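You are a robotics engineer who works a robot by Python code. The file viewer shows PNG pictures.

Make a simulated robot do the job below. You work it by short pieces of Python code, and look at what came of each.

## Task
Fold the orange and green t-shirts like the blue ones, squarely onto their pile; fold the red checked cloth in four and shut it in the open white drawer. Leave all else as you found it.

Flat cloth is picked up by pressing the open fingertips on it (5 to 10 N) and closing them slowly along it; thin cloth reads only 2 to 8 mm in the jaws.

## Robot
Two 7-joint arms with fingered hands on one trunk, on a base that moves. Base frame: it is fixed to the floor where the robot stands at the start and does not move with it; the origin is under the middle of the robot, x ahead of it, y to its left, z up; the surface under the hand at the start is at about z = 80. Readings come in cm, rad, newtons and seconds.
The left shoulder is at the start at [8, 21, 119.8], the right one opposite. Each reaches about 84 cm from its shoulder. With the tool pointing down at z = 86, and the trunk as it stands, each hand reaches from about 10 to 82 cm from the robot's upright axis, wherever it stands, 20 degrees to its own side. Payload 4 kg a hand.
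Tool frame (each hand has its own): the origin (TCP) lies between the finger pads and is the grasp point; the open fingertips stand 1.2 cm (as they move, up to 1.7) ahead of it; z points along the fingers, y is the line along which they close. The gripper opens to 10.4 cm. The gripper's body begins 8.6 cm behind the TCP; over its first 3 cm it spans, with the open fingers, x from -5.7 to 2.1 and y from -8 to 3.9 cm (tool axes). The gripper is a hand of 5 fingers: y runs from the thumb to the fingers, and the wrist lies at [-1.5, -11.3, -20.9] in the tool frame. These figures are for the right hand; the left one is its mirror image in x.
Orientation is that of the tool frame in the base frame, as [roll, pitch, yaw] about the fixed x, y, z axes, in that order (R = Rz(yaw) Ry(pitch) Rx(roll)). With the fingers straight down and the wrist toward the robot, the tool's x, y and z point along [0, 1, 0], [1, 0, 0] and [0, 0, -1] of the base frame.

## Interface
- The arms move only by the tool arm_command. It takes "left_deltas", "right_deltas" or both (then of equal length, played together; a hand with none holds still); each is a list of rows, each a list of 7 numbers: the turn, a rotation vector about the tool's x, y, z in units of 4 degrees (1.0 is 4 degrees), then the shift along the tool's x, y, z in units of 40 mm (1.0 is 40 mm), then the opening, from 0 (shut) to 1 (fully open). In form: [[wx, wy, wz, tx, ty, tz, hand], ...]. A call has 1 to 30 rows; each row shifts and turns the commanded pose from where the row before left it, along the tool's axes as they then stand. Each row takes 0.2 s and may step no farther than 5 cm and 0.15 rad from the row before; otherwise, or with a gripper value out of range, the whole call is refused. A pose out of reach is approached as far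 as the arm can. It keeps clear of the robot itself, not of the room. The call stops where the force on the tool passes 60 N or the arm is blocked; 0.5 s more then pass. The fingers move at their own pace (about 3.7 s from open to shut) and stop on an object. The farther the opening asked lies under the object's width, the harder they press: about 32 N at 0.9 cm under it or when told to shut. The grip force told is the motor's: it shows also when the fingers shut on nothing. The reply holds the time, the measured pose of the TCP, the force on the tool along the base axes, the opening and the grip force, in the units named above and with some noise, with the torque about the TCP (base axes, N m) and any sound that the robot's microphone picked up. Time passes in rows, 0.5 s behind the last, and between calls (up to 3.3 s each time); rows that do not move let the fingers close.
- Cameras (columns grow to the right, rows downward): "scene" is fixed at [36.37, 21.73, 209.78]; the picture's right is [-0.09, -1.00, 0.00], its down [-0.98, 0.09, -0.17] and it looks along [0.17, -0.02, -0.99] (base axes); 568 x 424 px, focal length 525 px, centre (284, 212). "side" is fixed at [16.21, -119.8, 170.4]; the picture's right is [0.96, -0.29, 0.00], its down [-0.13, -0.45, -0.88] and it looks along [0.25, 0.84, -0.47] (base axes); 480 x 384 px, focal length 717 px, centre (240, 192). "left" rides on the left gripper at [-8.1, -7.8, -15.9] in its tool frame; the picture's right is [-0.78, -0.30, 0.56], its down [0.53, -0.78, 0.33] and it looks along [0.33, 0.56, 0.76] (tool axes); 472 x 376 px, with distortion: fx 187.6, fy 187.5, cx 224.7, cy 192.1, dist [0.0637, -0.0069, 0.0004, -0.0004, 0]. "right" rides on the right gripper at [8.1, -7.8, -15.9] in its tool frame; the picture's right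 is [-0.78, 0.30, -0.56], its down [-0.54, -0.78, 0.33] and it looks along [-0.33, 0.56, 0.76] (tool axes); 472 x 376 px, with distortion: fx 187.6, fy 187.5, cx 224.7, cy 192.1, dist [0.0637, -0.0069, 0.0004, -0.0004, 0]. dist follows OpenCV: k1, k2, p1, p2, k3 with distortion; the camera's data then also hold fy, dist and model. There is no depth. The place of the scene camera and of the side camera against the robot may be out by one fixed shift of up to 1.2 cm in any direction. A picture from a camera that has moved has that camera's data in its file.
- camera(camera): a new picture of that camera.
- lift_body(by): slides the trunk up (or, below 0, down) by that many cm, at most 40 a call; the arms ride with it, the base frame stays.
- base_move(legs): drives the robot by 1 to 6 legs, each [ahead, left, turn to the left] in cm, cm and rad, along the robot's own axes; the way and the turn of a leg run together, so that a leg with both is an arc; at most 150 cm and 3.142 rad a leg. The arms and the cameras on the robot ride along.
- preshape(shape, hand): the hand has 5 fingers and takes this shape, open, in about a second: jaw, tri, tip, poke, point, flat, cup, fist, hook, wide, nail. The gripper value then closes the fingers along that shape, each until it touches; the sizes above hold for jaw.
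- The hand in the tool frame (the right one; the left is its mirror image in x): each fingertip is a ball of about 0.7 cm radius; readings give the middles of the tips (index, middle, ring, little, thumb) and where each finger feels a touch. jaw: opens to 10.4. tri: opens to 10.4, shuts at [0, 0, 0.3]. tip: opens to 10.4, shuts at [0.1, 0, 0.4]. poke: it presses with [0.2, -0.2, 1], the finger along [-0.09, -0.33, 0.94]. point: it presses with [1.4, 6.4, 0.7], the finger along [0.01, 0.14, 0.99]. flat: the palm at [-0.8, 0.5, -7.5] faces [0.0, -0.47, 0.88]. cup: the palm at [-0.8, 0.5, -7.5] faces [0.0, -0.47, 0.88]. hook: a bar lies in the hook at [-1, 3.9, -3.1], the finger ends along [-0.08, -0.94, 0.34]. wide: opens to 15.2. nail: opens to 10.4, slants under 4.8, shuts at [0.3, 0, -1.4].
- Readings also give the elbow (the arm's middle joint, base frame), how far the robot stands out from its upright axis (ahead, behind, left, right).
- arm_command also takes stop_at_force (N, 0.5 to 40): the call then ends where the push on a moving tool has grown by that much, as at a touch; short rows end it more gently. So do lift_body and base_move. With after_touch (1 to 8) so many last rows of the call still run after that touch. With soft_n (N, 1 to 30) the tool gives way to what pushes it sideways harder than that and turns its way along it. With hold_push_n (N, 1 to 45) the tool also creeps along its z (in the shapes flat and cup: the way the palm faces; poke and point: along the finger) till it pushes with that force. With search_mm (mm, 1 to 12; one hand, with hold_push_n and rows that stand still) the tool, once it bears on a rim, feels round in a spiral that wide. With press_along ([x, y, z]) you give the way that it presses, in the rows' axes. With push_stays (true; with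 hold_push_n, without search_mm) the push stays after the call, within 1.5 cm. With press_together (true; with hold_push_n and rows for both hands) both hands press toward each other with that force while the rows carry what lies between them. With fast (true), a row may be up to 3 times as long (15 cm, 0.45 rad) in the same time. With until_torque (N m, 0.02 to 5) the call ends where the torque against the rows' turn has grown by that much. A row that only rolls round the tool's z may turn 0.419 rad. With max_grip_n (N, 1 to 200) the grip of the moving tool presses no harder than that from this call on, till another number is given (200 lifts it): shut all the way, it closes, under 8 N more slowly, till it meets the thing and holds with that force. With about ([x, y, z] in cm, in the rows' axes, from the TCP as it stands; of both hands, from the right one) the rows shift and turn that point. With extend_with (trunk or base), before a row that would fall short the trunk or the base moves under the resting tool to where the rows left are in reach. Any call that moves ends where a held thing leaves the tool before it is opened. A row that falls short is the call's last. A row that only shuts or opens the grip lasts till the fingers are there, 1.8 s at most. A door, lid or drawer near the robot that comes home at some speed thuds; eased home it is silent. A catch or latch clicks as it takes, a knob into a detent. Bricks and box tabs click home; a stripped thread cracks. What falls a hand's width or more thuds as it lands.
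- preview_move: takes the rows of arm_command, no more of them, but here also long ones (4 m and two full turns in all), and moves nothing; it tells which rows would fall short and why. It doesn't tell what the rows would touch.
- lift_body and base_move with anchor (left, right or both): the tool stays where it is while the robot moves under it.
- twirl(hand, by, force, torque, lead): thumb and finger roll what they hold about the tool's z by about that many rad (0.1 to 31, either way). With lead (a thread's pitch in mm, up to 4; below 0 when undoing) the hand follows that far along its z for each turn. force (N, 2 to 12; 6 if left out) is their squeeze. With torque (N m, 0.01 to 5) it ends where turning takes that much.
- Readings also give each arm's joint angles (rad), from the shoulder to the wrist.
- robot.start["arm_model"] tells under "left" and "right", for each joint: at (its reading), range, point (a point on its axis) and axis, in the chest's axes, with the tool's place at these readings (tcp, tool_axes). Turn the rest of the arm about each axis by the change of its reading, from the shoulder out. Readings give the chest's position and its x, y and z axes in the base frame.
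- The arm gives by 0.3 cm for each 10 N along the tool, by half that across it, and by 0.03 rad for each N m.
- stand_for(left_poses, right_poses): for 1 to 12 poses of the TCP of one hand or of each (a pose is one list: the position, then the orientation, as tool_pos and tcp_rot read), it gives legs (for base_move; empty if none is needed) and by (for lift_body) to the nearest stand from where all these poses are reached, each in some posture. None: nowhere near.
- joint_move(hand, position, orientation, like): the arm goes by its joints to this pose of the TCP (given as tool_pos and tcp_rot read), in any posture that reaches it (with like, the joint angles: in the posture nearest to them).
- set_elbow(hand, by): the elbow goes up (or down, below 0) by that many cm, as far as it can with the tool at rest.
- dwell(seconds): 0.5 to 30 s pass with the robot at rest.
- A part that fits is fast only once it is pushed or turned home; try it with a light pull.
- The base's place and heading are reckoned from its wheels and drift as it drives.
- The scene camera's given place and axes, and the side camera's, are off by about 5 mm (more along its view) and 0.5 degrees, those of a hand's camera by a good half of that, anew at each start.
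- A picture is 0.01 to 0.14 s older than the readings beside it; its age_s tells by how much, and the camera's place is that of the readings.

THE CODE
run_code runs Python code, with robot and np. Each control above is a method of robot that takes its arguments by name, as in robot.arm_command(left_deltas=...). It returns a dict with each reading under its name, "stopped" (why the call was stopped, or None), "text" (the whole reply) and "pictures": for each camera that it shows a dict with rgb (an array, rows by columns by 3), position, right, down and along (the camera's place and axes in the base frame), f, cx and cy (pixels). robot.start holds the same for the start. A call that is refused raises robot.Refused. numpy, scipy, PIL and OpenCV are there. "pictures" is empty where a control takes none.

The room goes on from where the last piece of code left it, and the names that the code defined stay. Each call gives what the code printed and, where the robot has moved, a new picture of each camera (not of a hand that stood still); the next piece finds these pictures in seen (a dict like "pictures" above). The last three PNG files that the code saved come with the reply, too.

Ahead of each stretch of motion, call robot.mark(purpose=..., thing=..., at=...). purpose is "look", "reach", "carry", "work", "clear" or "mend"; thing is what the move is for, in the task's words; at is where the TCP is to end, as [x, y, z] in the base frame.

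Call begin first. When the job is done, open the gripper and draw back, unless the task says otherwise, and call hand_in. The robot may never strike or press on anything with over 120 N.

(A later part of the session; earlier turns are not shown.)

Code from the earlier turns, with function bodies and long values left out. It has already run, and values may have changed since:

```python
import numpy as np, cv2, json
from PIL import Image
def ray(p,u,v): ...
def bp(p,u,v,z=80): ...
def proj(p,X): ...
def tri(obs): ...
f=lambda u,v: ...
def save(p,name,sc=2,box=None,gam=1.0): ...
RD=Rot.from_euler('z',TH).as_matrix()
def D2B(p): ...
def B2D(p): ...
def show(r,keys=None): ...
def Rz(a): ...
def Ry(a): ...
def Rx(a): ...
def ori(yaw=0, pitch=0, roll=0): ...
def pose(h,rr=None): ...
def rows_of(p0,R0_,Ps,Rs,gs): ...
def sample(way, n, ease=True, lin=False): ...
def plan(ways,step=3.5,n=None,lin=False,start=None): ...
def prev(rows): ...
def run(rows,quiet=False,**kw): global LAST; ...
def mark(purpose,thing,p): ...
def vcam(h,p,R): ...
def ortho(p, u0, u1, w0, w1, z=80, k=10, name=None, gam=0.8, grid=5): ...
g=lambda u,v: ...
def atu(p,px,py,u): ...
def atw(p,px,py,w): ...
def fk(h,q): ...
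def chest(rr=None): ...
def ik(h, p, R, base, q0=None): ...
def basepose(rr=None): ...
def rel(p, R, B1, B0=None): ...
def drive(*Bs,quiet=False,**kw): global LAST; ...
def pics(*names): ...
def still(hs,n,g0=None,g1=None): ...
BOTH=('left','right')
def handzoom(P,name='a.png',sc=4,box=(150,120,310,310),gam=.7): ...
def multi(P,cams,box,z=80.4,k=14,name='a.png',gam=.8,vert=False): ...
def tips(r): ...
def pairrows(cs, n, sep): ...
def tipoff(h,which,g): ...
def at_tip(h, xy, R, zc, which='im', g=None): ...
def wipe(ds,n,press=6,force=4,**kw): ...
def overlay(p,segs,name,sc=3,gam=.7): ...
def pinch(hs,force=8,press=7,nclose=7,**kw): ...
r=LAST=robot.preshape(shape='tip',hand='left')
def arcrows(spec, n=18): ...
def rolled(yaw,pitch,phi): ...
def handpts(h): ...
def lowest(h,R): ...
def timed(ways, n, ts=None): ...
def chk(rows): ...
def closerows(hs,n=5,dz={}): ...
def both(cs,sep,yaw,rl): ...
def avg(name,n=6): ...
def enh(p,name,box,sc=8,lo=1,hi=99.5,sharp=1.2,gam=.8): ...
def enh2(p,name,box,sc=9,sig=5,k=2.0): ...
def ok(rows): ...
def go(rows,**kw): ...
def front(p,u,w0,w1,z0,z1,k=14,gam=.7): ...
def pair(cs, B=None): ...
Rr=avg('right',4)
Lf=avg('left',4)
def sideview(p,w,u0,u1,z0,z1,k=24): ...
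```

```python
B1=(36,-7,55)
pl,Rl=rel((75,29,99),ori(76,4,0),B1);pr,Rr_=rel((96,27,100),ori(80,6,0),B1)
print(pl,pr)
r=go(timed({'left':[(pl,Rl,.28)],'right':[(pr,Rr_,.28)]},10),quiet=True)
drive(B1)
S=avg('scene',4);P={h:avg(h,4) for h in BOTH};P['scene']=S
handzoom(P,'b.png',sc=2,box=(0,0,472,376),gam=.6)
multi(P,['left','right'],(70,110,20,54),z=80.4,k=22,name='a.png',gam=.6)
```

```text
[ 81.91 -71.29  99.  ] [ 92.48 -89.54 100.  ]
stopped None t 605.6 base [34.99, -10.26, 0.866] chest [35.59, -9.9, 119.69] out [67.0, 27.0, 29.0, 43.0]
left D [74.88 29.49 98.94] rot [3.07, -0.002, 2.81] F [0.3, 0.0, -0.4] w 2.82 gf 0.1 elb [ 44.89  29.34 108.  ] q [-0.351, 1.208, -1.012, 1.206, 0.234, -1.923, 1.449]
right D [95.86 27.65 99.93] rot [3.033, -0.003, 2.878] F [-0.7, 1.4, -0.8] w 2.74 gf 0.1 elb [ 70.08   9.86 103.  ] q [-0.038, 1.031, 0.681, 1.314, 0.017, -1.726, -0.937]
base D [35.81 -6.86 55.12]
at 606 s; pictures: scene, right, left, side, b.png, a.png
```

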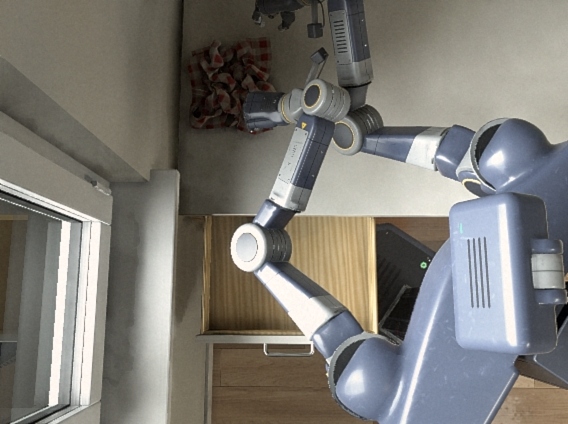

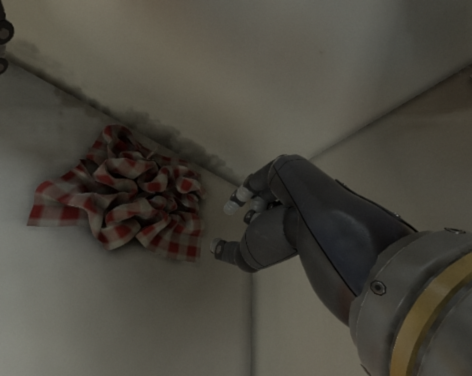

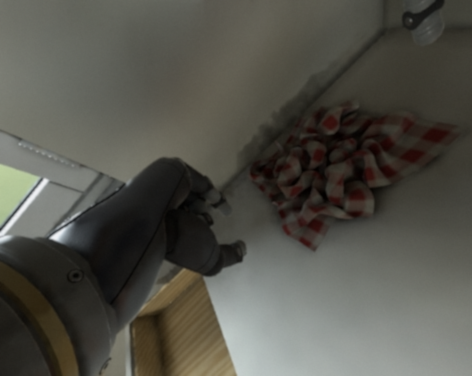

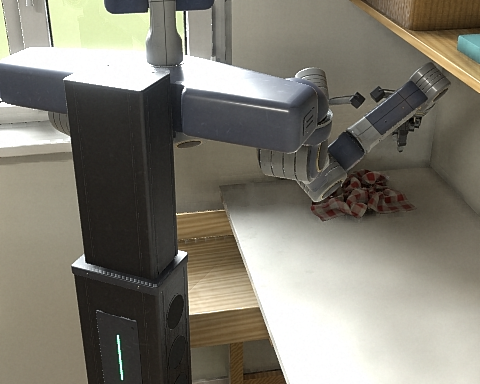

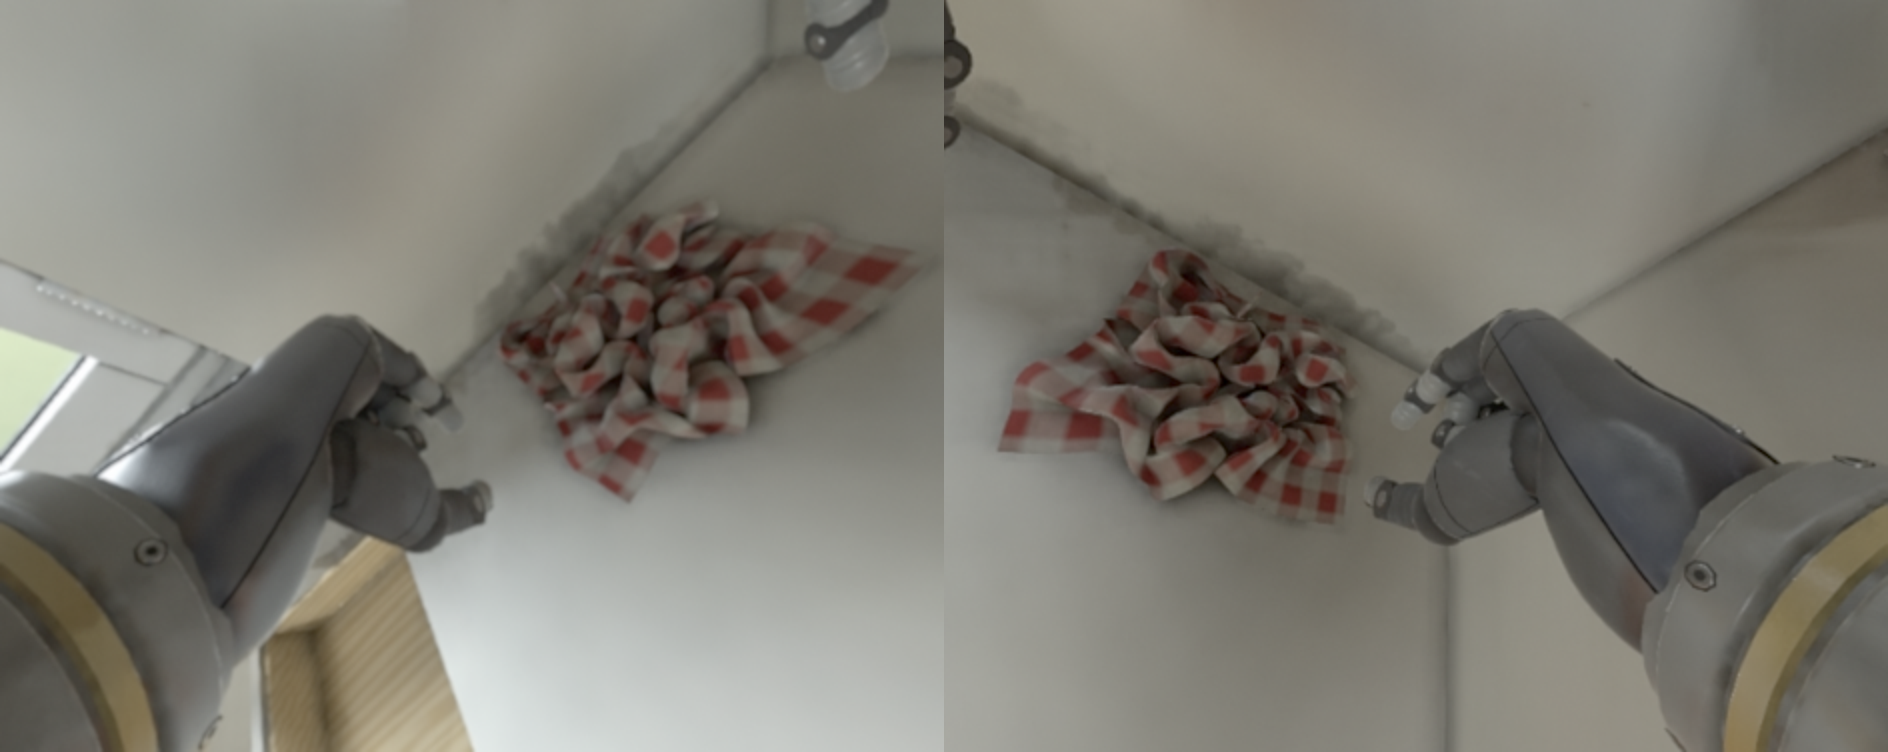

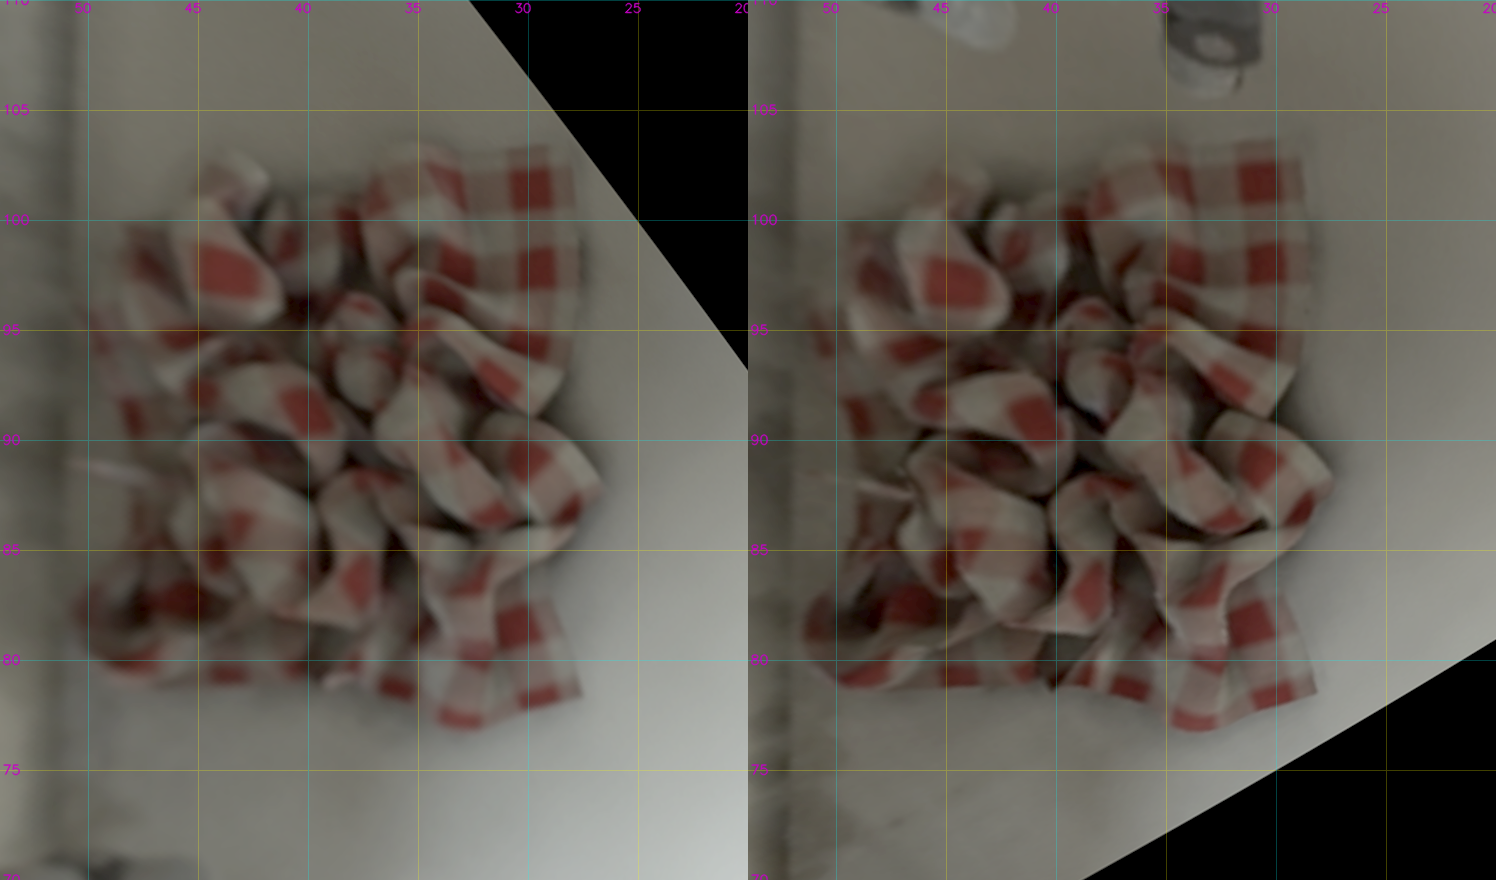

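```python
mark('reach','red checked cloth',(80,29.2,82.6))
rows=timed({'left':[((79,28,89),ori(86,2,0),.25),((80,29.1,82.7),ori(92,1,0),.25)],'right':[((100.5,28,89),ori(84,3,0),.26),((101.6,29.3,82.7),ori(86,1,0),.26)]},10)
r=go(rows)
P={h:avg(h,4) for h in BOTH}
handzoom(P,'b.png',sc=4,gam=.55)
multi(P,['left','right'],(72,108,22,42),z=80.3,k=28,name='a.png',gam=.55)
```

```text
stopped None t 607.9 base [34.97, -10.25, 0.866] chest [35.56, -9.77, 119.69] out [72.0, 27.0, 30.0, 47.0]
left D [79.98 29.19 82.71] rot [3.122, -0.002, 3.084] F [-0.4, 0.2, 0.1] w 2.62 gf 0.1 elb [ 48.95  20.59 106.7 ] q [-0.702, 1.162, -0.93, 0.408, 0.176, -1.517, 1.744]
right D [101.53  29.41  82.68] rot [3.121, -0.003, 2.971] F [0.0, -1.1, 1.4] w 2.69 gf 0.0 elb [ 73.93   6.41 102.1 ] q [0.168, 0.998, 0.654, 0.674, 0.075, -1.272, -1.185]
at 608 s; pictures: scene, right, left, side, b.png, a.png
```

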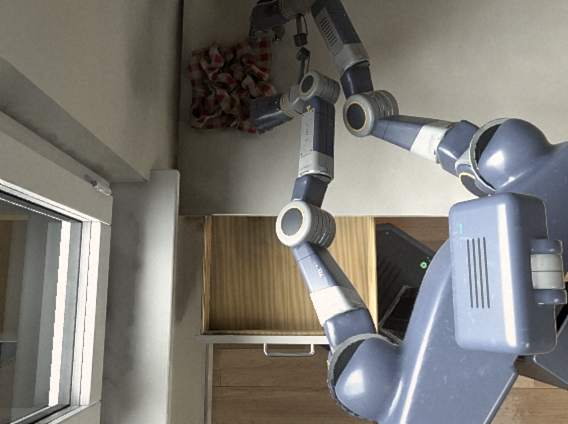

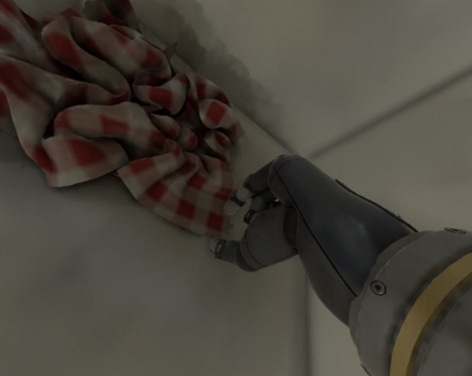

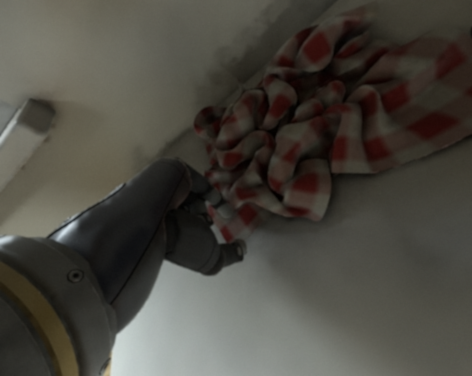

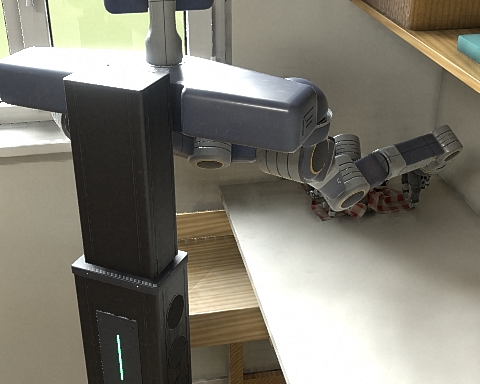

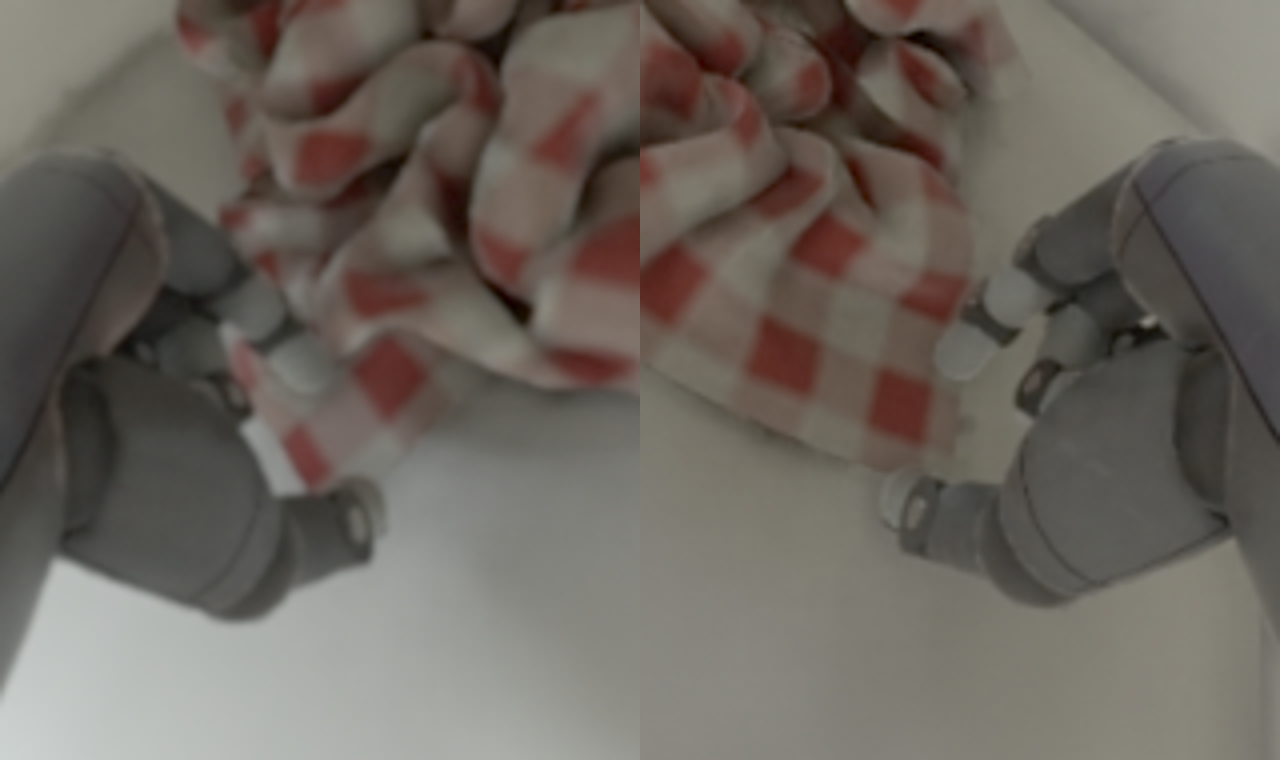

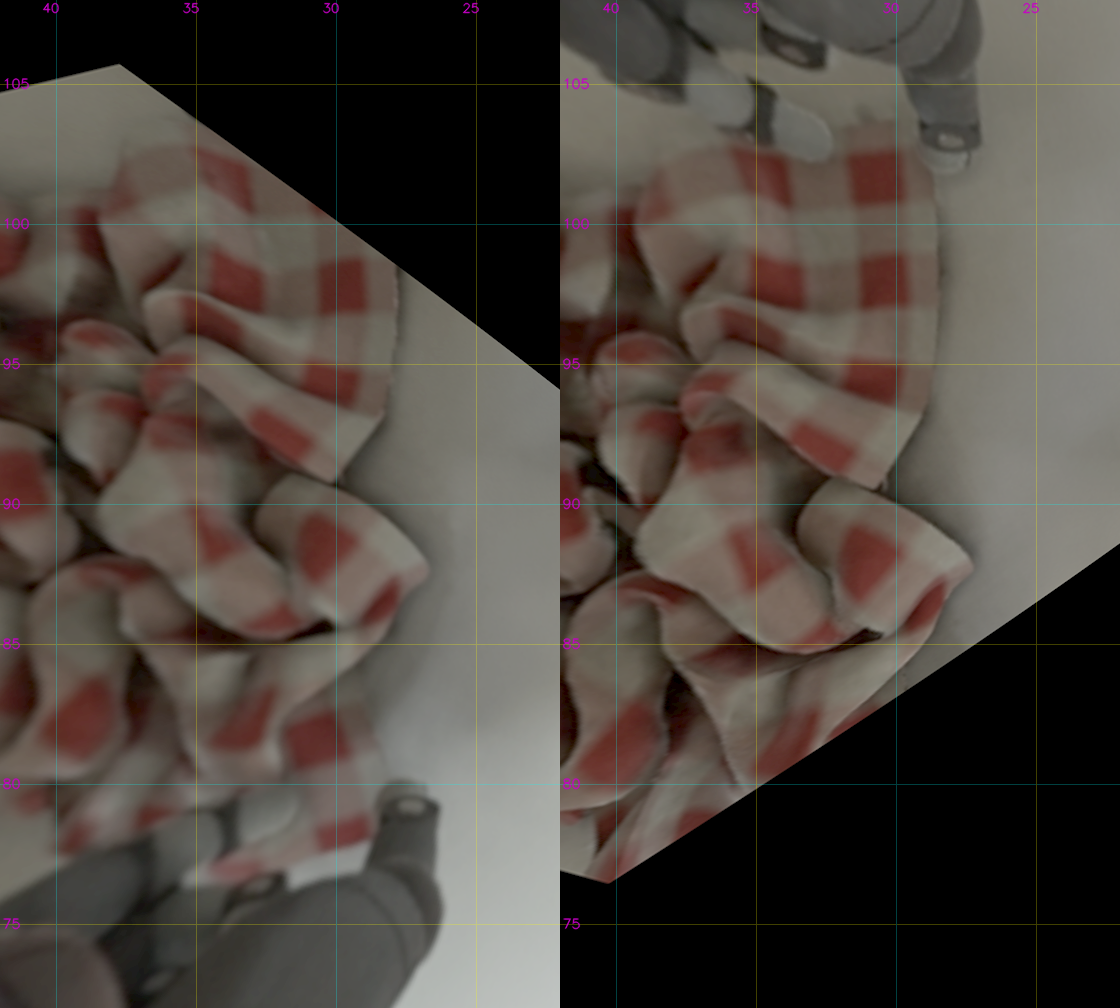

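```python
mark('reach','red checked cloth',(80,29.4,81))
go(timed({'left':[((80,29.4,81.7),ori(92,0,0),.25)],'right':[((101.6,29.7,81.7),ori(86,0,0),.26)]},2),quiet=True)
r=pinch(BOTH,force=7,press=5,nclose=7)
P={h:avg(h,3) for h in BOTH}
handzoom(P,'b.png',sc=5,gam=.5)
```

```text
stopped None t 612.9 base [34.97, -10.25, 0.866] chest [35.35, -9.88, 119.69] out [72.0, 27.0, 30.0, 46.0]
left D [80.08 29.44 81.  ] rot [-3.142, 0.005, 3.077] F [-0.1, -0.8, 8.0] w 0.87 gf 9.6 elb [ 49.    20.09 106.51] q [-0.719, 1.159, -0.915, 0.335, 0.183, -1.44, 1.737]
right D [101.67  29.72  81.1 ] rot [3.14, 0.007, 2.979] F [-0.8, -0.1, 6.8] w 1.05 gf 9.8 elb [ 74.55   6.17 102.5 ] q [0.19, 1.016, 0.639, 0.576, 0.063, -1.206, -1.197]
['left_fingertips: [[-0.22, 0.49, 0.23], [0.78, -0.3, -5.8], [2.5, -0.5, -6.48], [3.7, -0.47, -6.99], [-0.05, -0.45, 0.08]]', 'right_fingertips: [[0.18, 0.78, 0.24], [-0.76, -0.31, -5.83], [-2.59, -0.37, -6.49], [-3.68, -0.56, -7.04], [0.11, -0.75, 0.24]]']
at 613 s; pictures: scene, right, left, side, b.png
```

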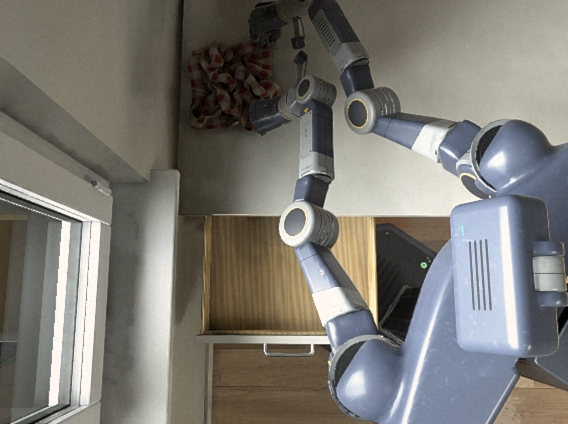

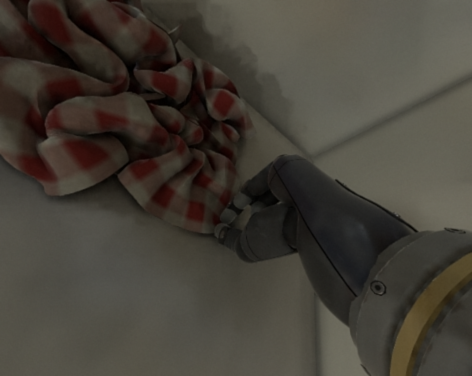

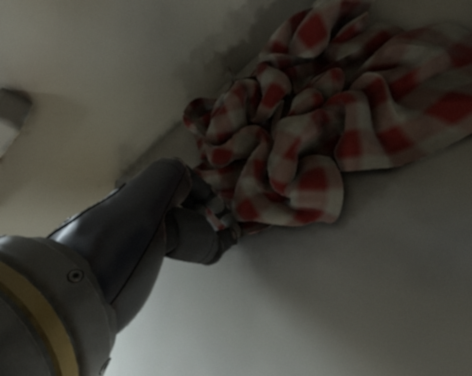

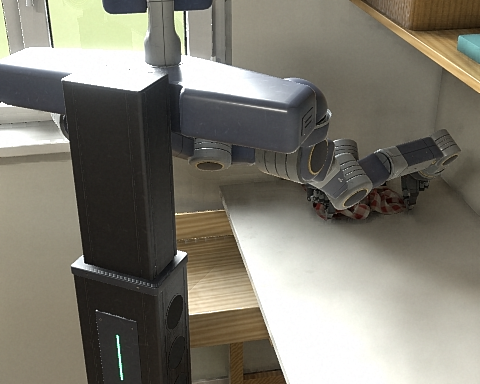

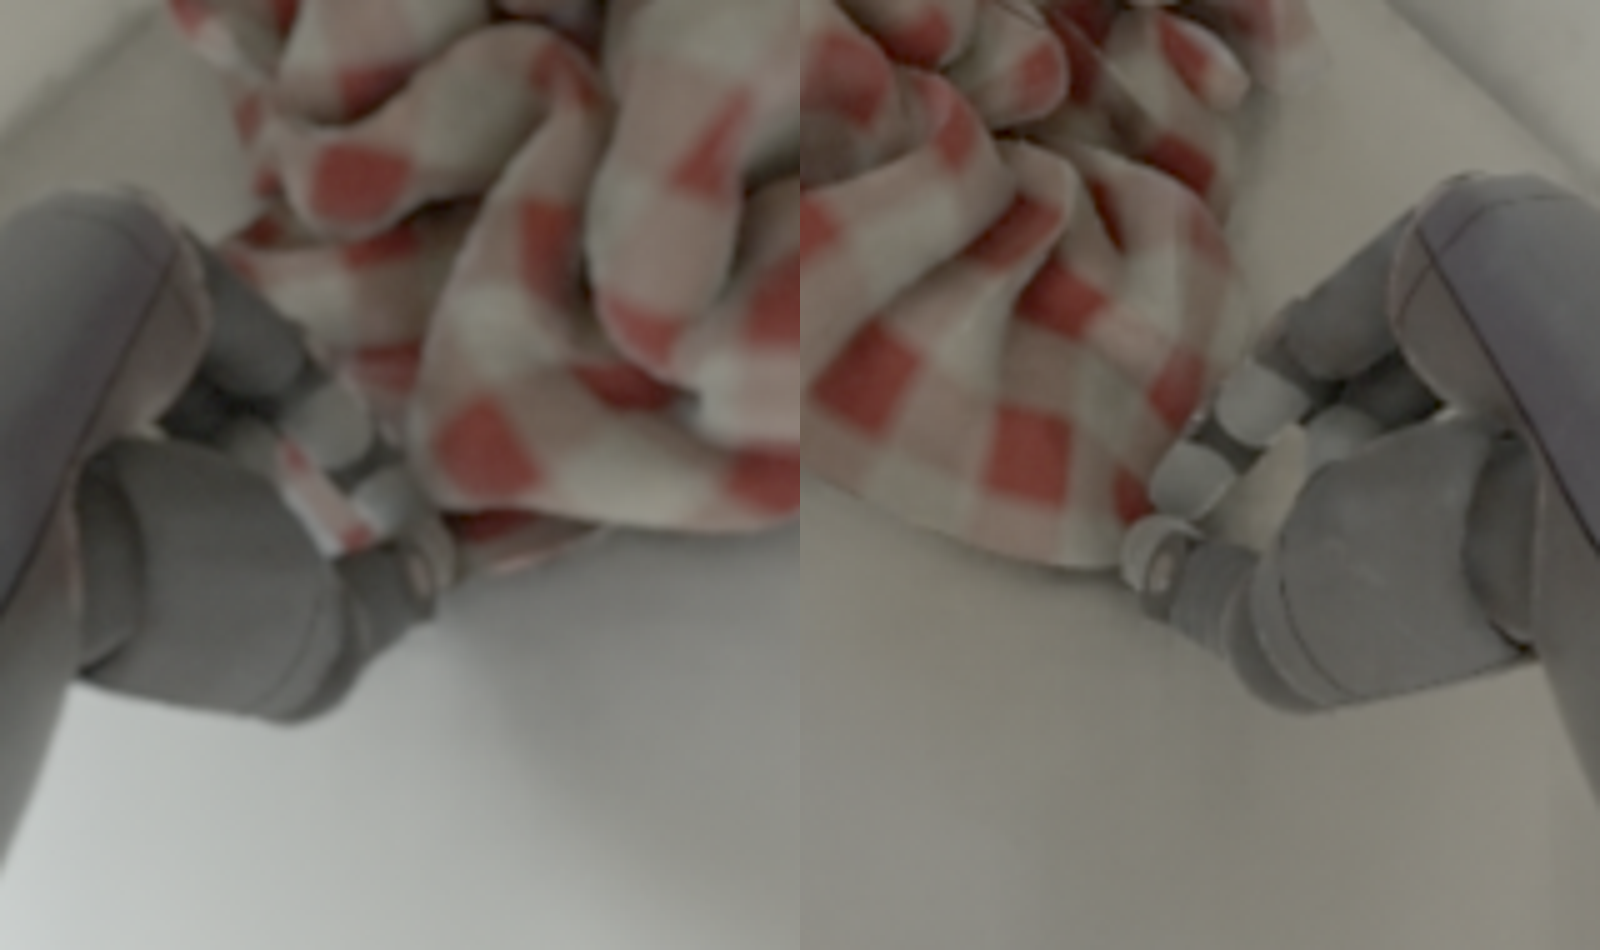

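```python
mark('work','red checked cloth',(74,27,92))
rows=timed({'left':[((79,29,85),ori(88,3,0)),((73,26,92),ori(72,12,0))],'right':[((101,28.5,85),ori(84,3,0)),((98,20,92),ori(76,12,0))]},11)
r=go(rows)
P={h:avg(h,3) for h in BOTH}
handzoom(P,'b.png',sc=2,box=(0,0,472,376),gam=.55)
```

```text
stopped stopped in row 4 (left hand): the held thing left the tool; the commanded pose is now the measured one t 614.2 base [34.98, -10.25, 0.866] chest [35.56, -9.75, 119.68] out [72.0, 27.0, 30.0, 46.0]
left D [79.5  29.19 82.76] rot [3.117, 0.003, 3.04] F [-0.1, -0.9, 0.9] w 0.0 gf 7.4 elb [ 47.94  21.69 105.5 ] q [-0.651, 1.119, -0.939, 0.527, 0.15, -1.541, 1.723]
right D [101.36  29.22  82.72] rot [3.119, 0.002, 2.957] F [0.2, 1.6, -1.5] w 0.72 gf 9.7 elb [ 73.43   6.27 101.6 ] q [0.155, 0.977, 0.651, 0.716, 0.082, -1.278, -1.171]
at 614 s; pictures: scene, right, left, side, b.png
```

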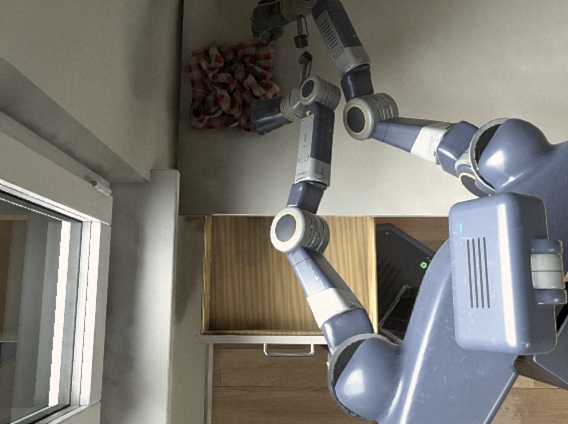

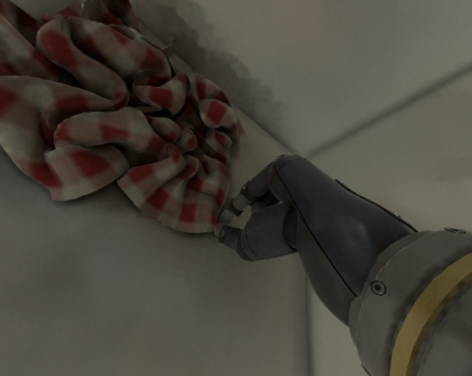

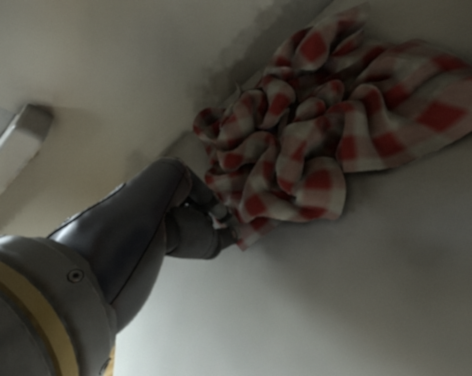

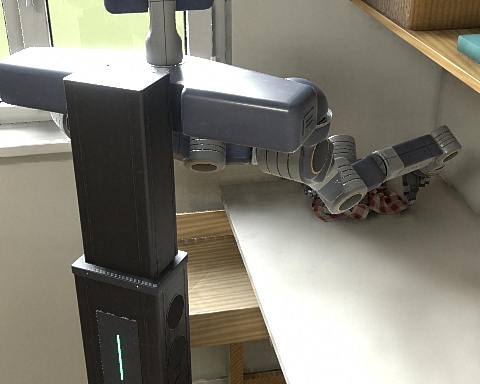

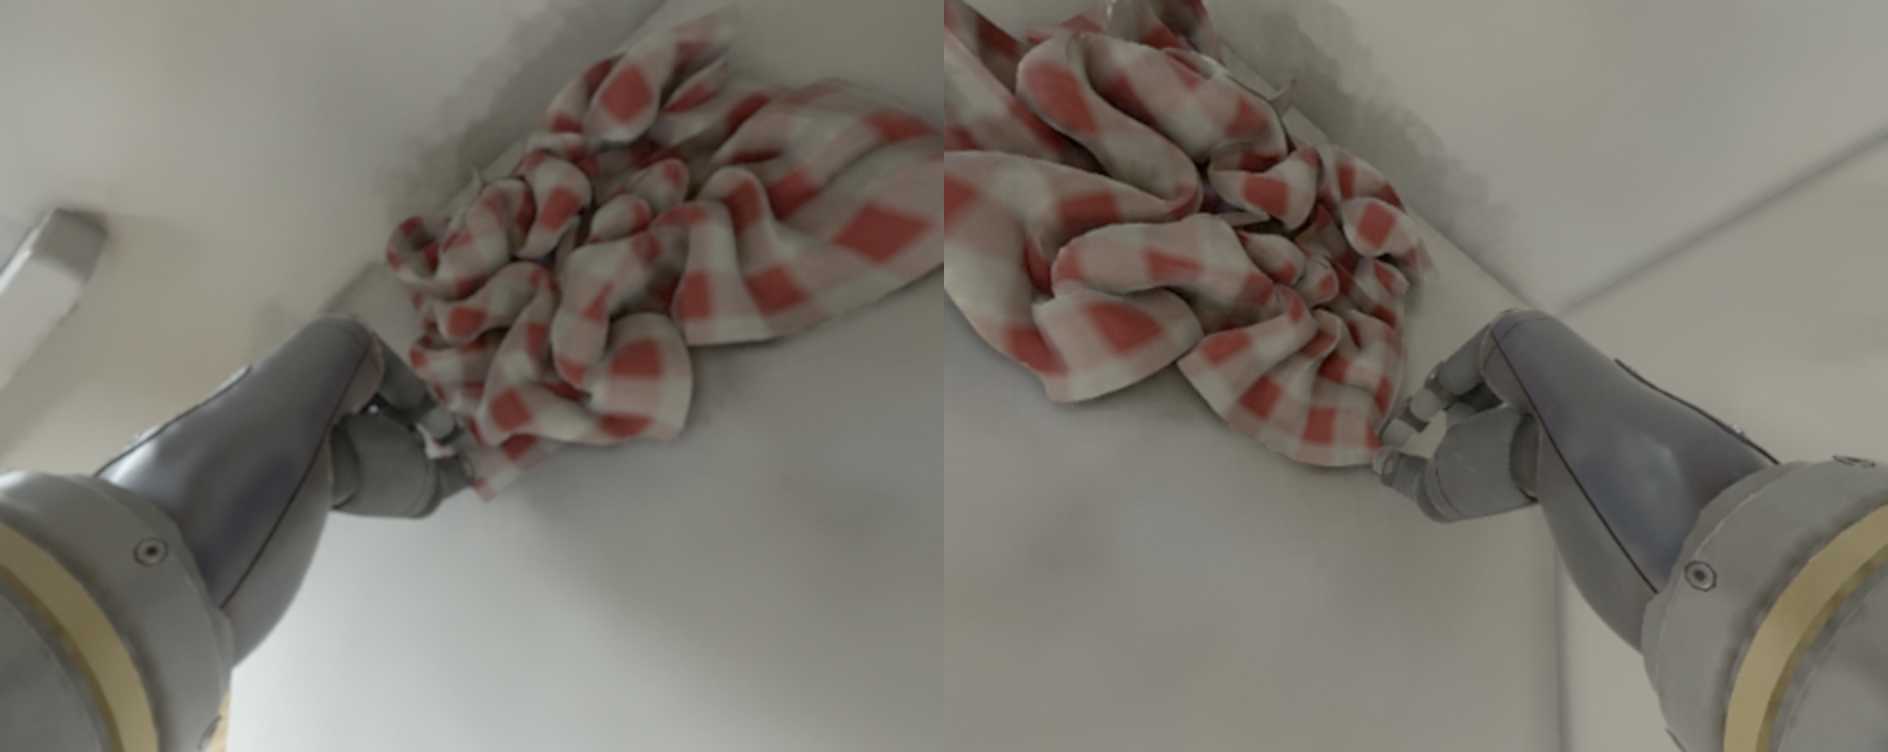

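```python
mark('mend','red checked cloth',(80,29,83.5))
r=go(timed({'left':[((80,28.8,83.6),ori(88,1,0),.34)]},7))
P={h:avg(h,4) for h in ('left',)}
handzoom(P,'b.png',sc=5,gam=.55)
multi(P,['left'],(72,92,22,42),z=80.3,k=40,name='a.png',gam=.55)
```

```text
stopped None t 616.2 base [34.98, -10.25, 0.866] chest [35.55, -9.77, 119.69] out [72.0, 27.0, 30.0, 46.0]
left D [79.99 28.75 83.62] rot [3.126, -0.002, 3.016] F [-0.8, 0.6, -0.5] w 3.53 gf 0.1 elb [ 48.15  21.61 106.  ] q [-0.656, 1.136, -0.932, 0.527, 0.159, -1.545, 1.691]
right D [101.36  29.2   82.73] rot [3.119, 0.002, 2.957] F [0.2, 1.6, -1.5] w 0.72 gf 10.4 elb [ 73.43   6.27 101.6 ] q [0.155, 0.977, 0.651, 0.714, 0.08, -1.278, -1.171]
at 616 s; pictures: scene, left, side, b.png, a.png
```

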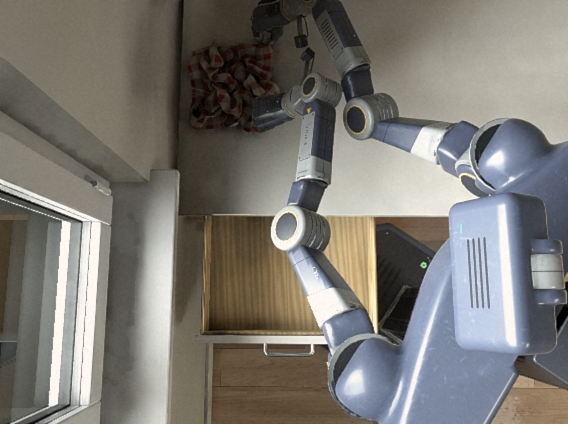

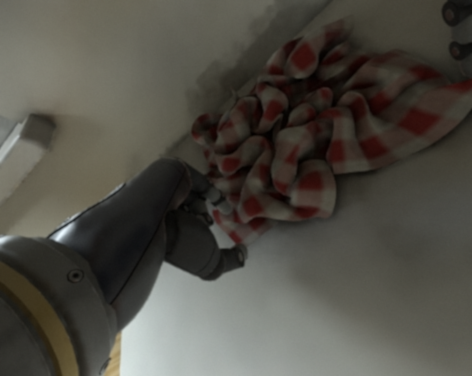

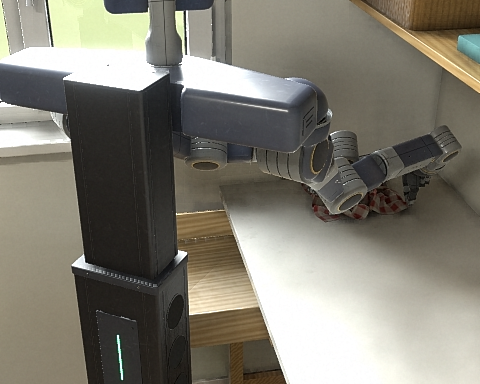

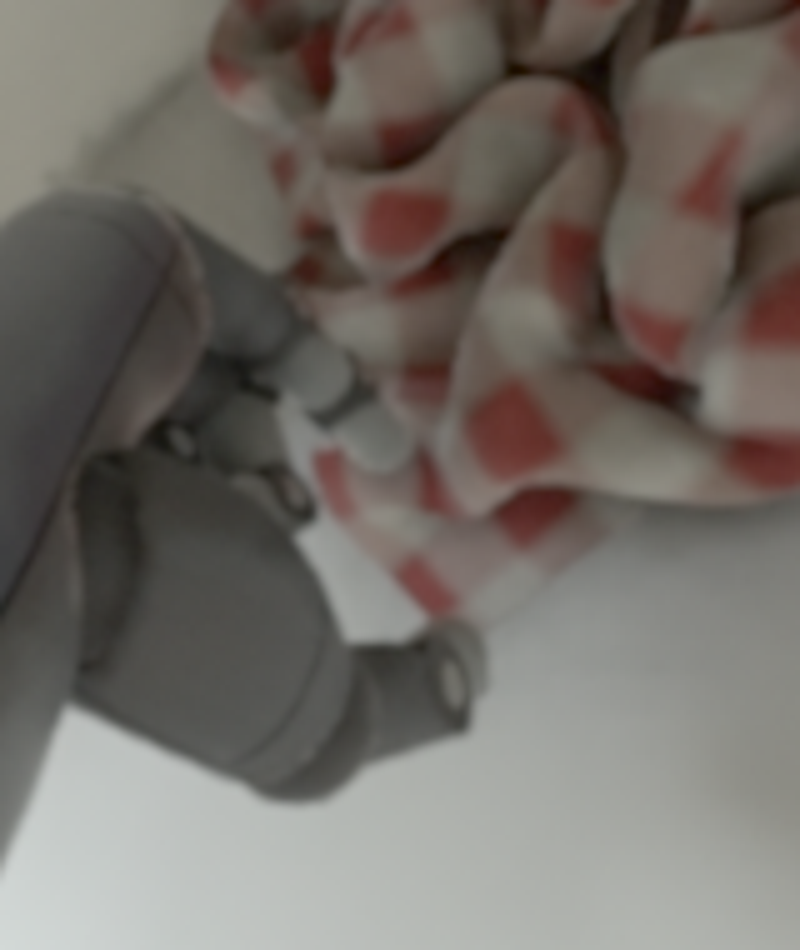

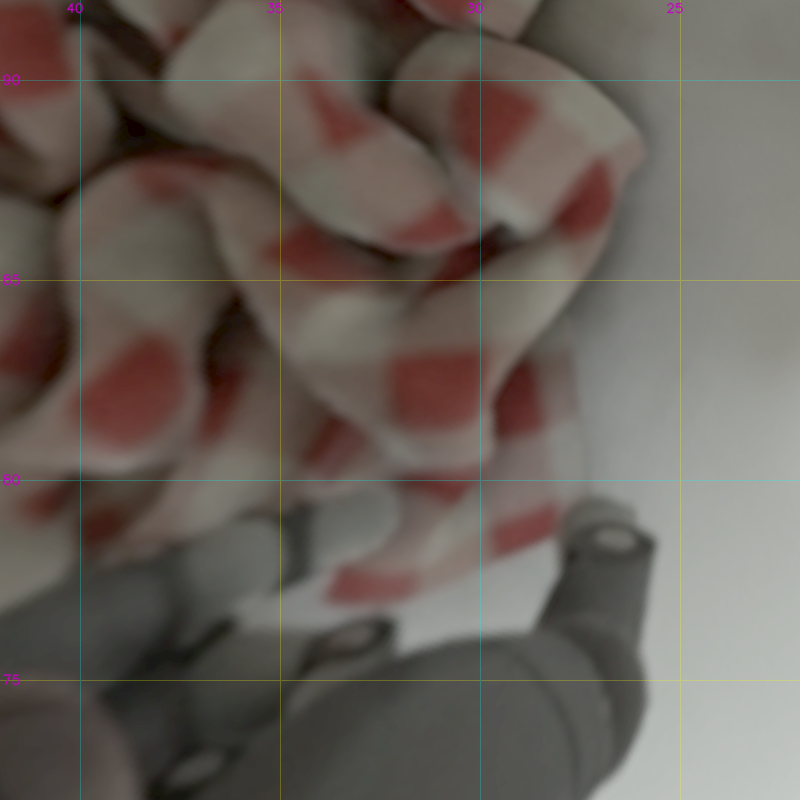

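```python
mark('mend','red checked cloth',(79.8,30.1,81))
go(timed({'left':[((79.8,30.1,83.6),ori(93,0,0),.32),((79.8,30.1,81.7),ori(93,0,0),.32)]},5),quiet=True)
r=pinch(['left'],force=7,press=5,nclose=8)
P={h:avg(h,3) for h in BOTH}
handzoom(P,'b.png',sc=5,gam=.5)
```

```text
stopped None t 622.6 base [34.98, -10.25, 0.866] chest [35.48, -9.82, 119.69] out [72.0, 27.0, 30.0, 46.0]
left D [79.93 30.19 81.04] rot [3.138, 0.007, 3.091] F [-1.1, -1.8, 6.8] w 1.21 gf 10.1 elb [ 48.87  20.38 106.4 ] q [-0.707, 1.154, -0.901, 0.344, 0.161, -1.447, 1.74]
right D [101.32  29.18  82.75] rot [3.119, 0.002, 2.957] F [0.4, 1.6, -1.5] w 0.72 gf 10.3 elb [ 73.43   6.27 101.6 ] q [0.157, 0.979, 0.651, 0.71, 0.08, -1.276, -1.171]
['left_fingertips: [[-0.09, 0.81, 0.13], [0.88, -0.2, -5.91], [2.45, -0.48, -6.53], [3.71, -0.51, -6.96], [0.05, -0.72, 0.11]]', 'right_fingertips: [[0.16, 0.69, 0.32], [-0.82, -0.25, -5.89], [-2.59, -0.37, -6.49], [-3.68, -0.56, -7.04], [0.13, -0.78, 0.19]]']
at 623 s; pictures: scene, left, side, b.png
```

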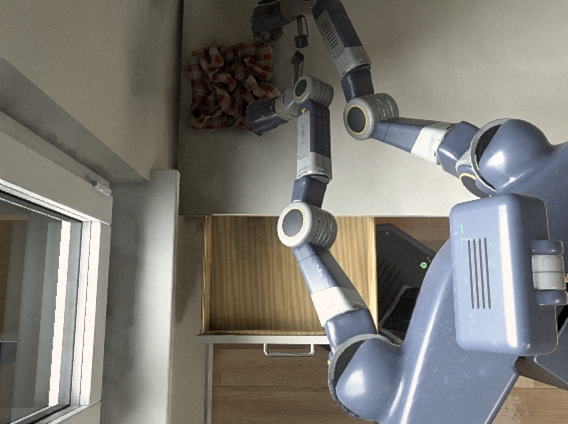

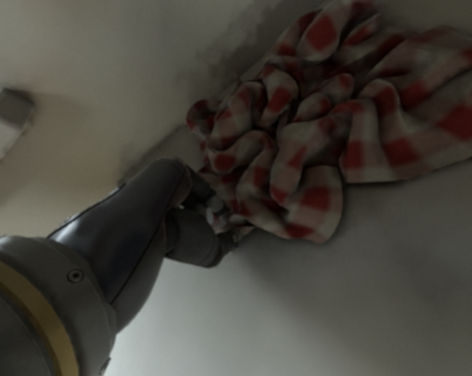

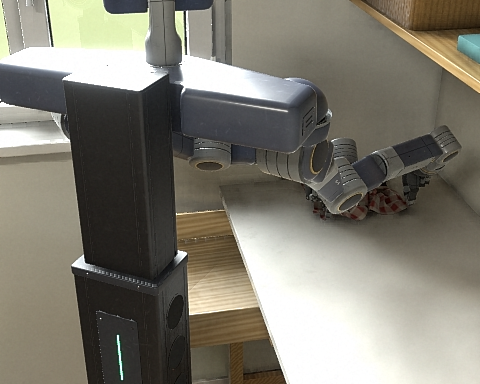

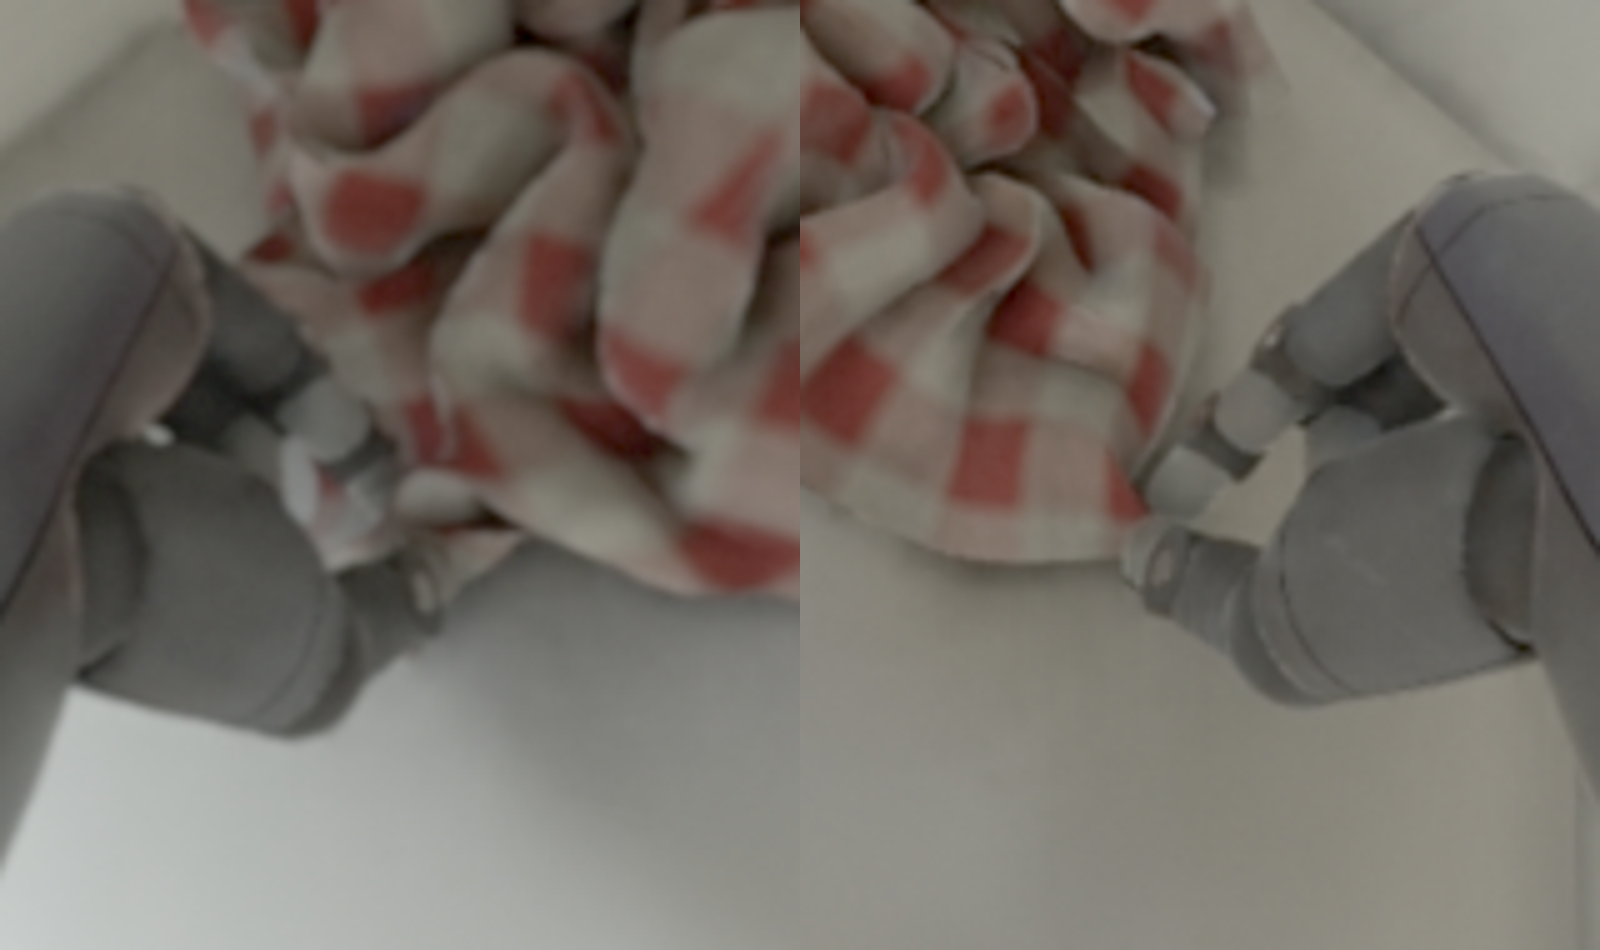

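```python
mark('work','red checked cloth',(73,26,92))
rows=timed({'left':[((79,29.5,85),ori(88,3,0)),((73,26,92),ori(72,12,0))],'right':[((101,28.5,85.5),ori(84,3,0)),((98,20,92),ori(76,12,0))]},12)
r=go(rows)
P={h:avg(h,3) for h in BOTH}
handzoom(P,'b.png',sc=2,box=(0,0,472,376),gam=.55)
```

```text
stopped None t 625.5 base [34.97, -10.25, 0.866] chest [35.49, -9.79, 119.71] out [60.0, 27.0, 29.0, 49.0]
left D [72.85 25.96 91.55] rot [2.934, -0.007, 2.731] F [-1.0, -0.6, -0.9] w 1.09 gf 10.1 elb [ 42.07  27.36 102.  ] q [-0.358, 0.969, -1.129, 1.349, -0.016, -1.871, 1.531]
right D [97.96 19.97 91.99] rot [2.93, -0.003, 2.802] F [0.8, 0.9, -0.4] w 0.71 gf 10.0 elb [68.61  4.2  96.7 ] q [0.059, 0.747, 0.777, 1.456, 0.269, -1.634, -1.079]
at 626 s; pictures: scene, right, left, side, b.png
```

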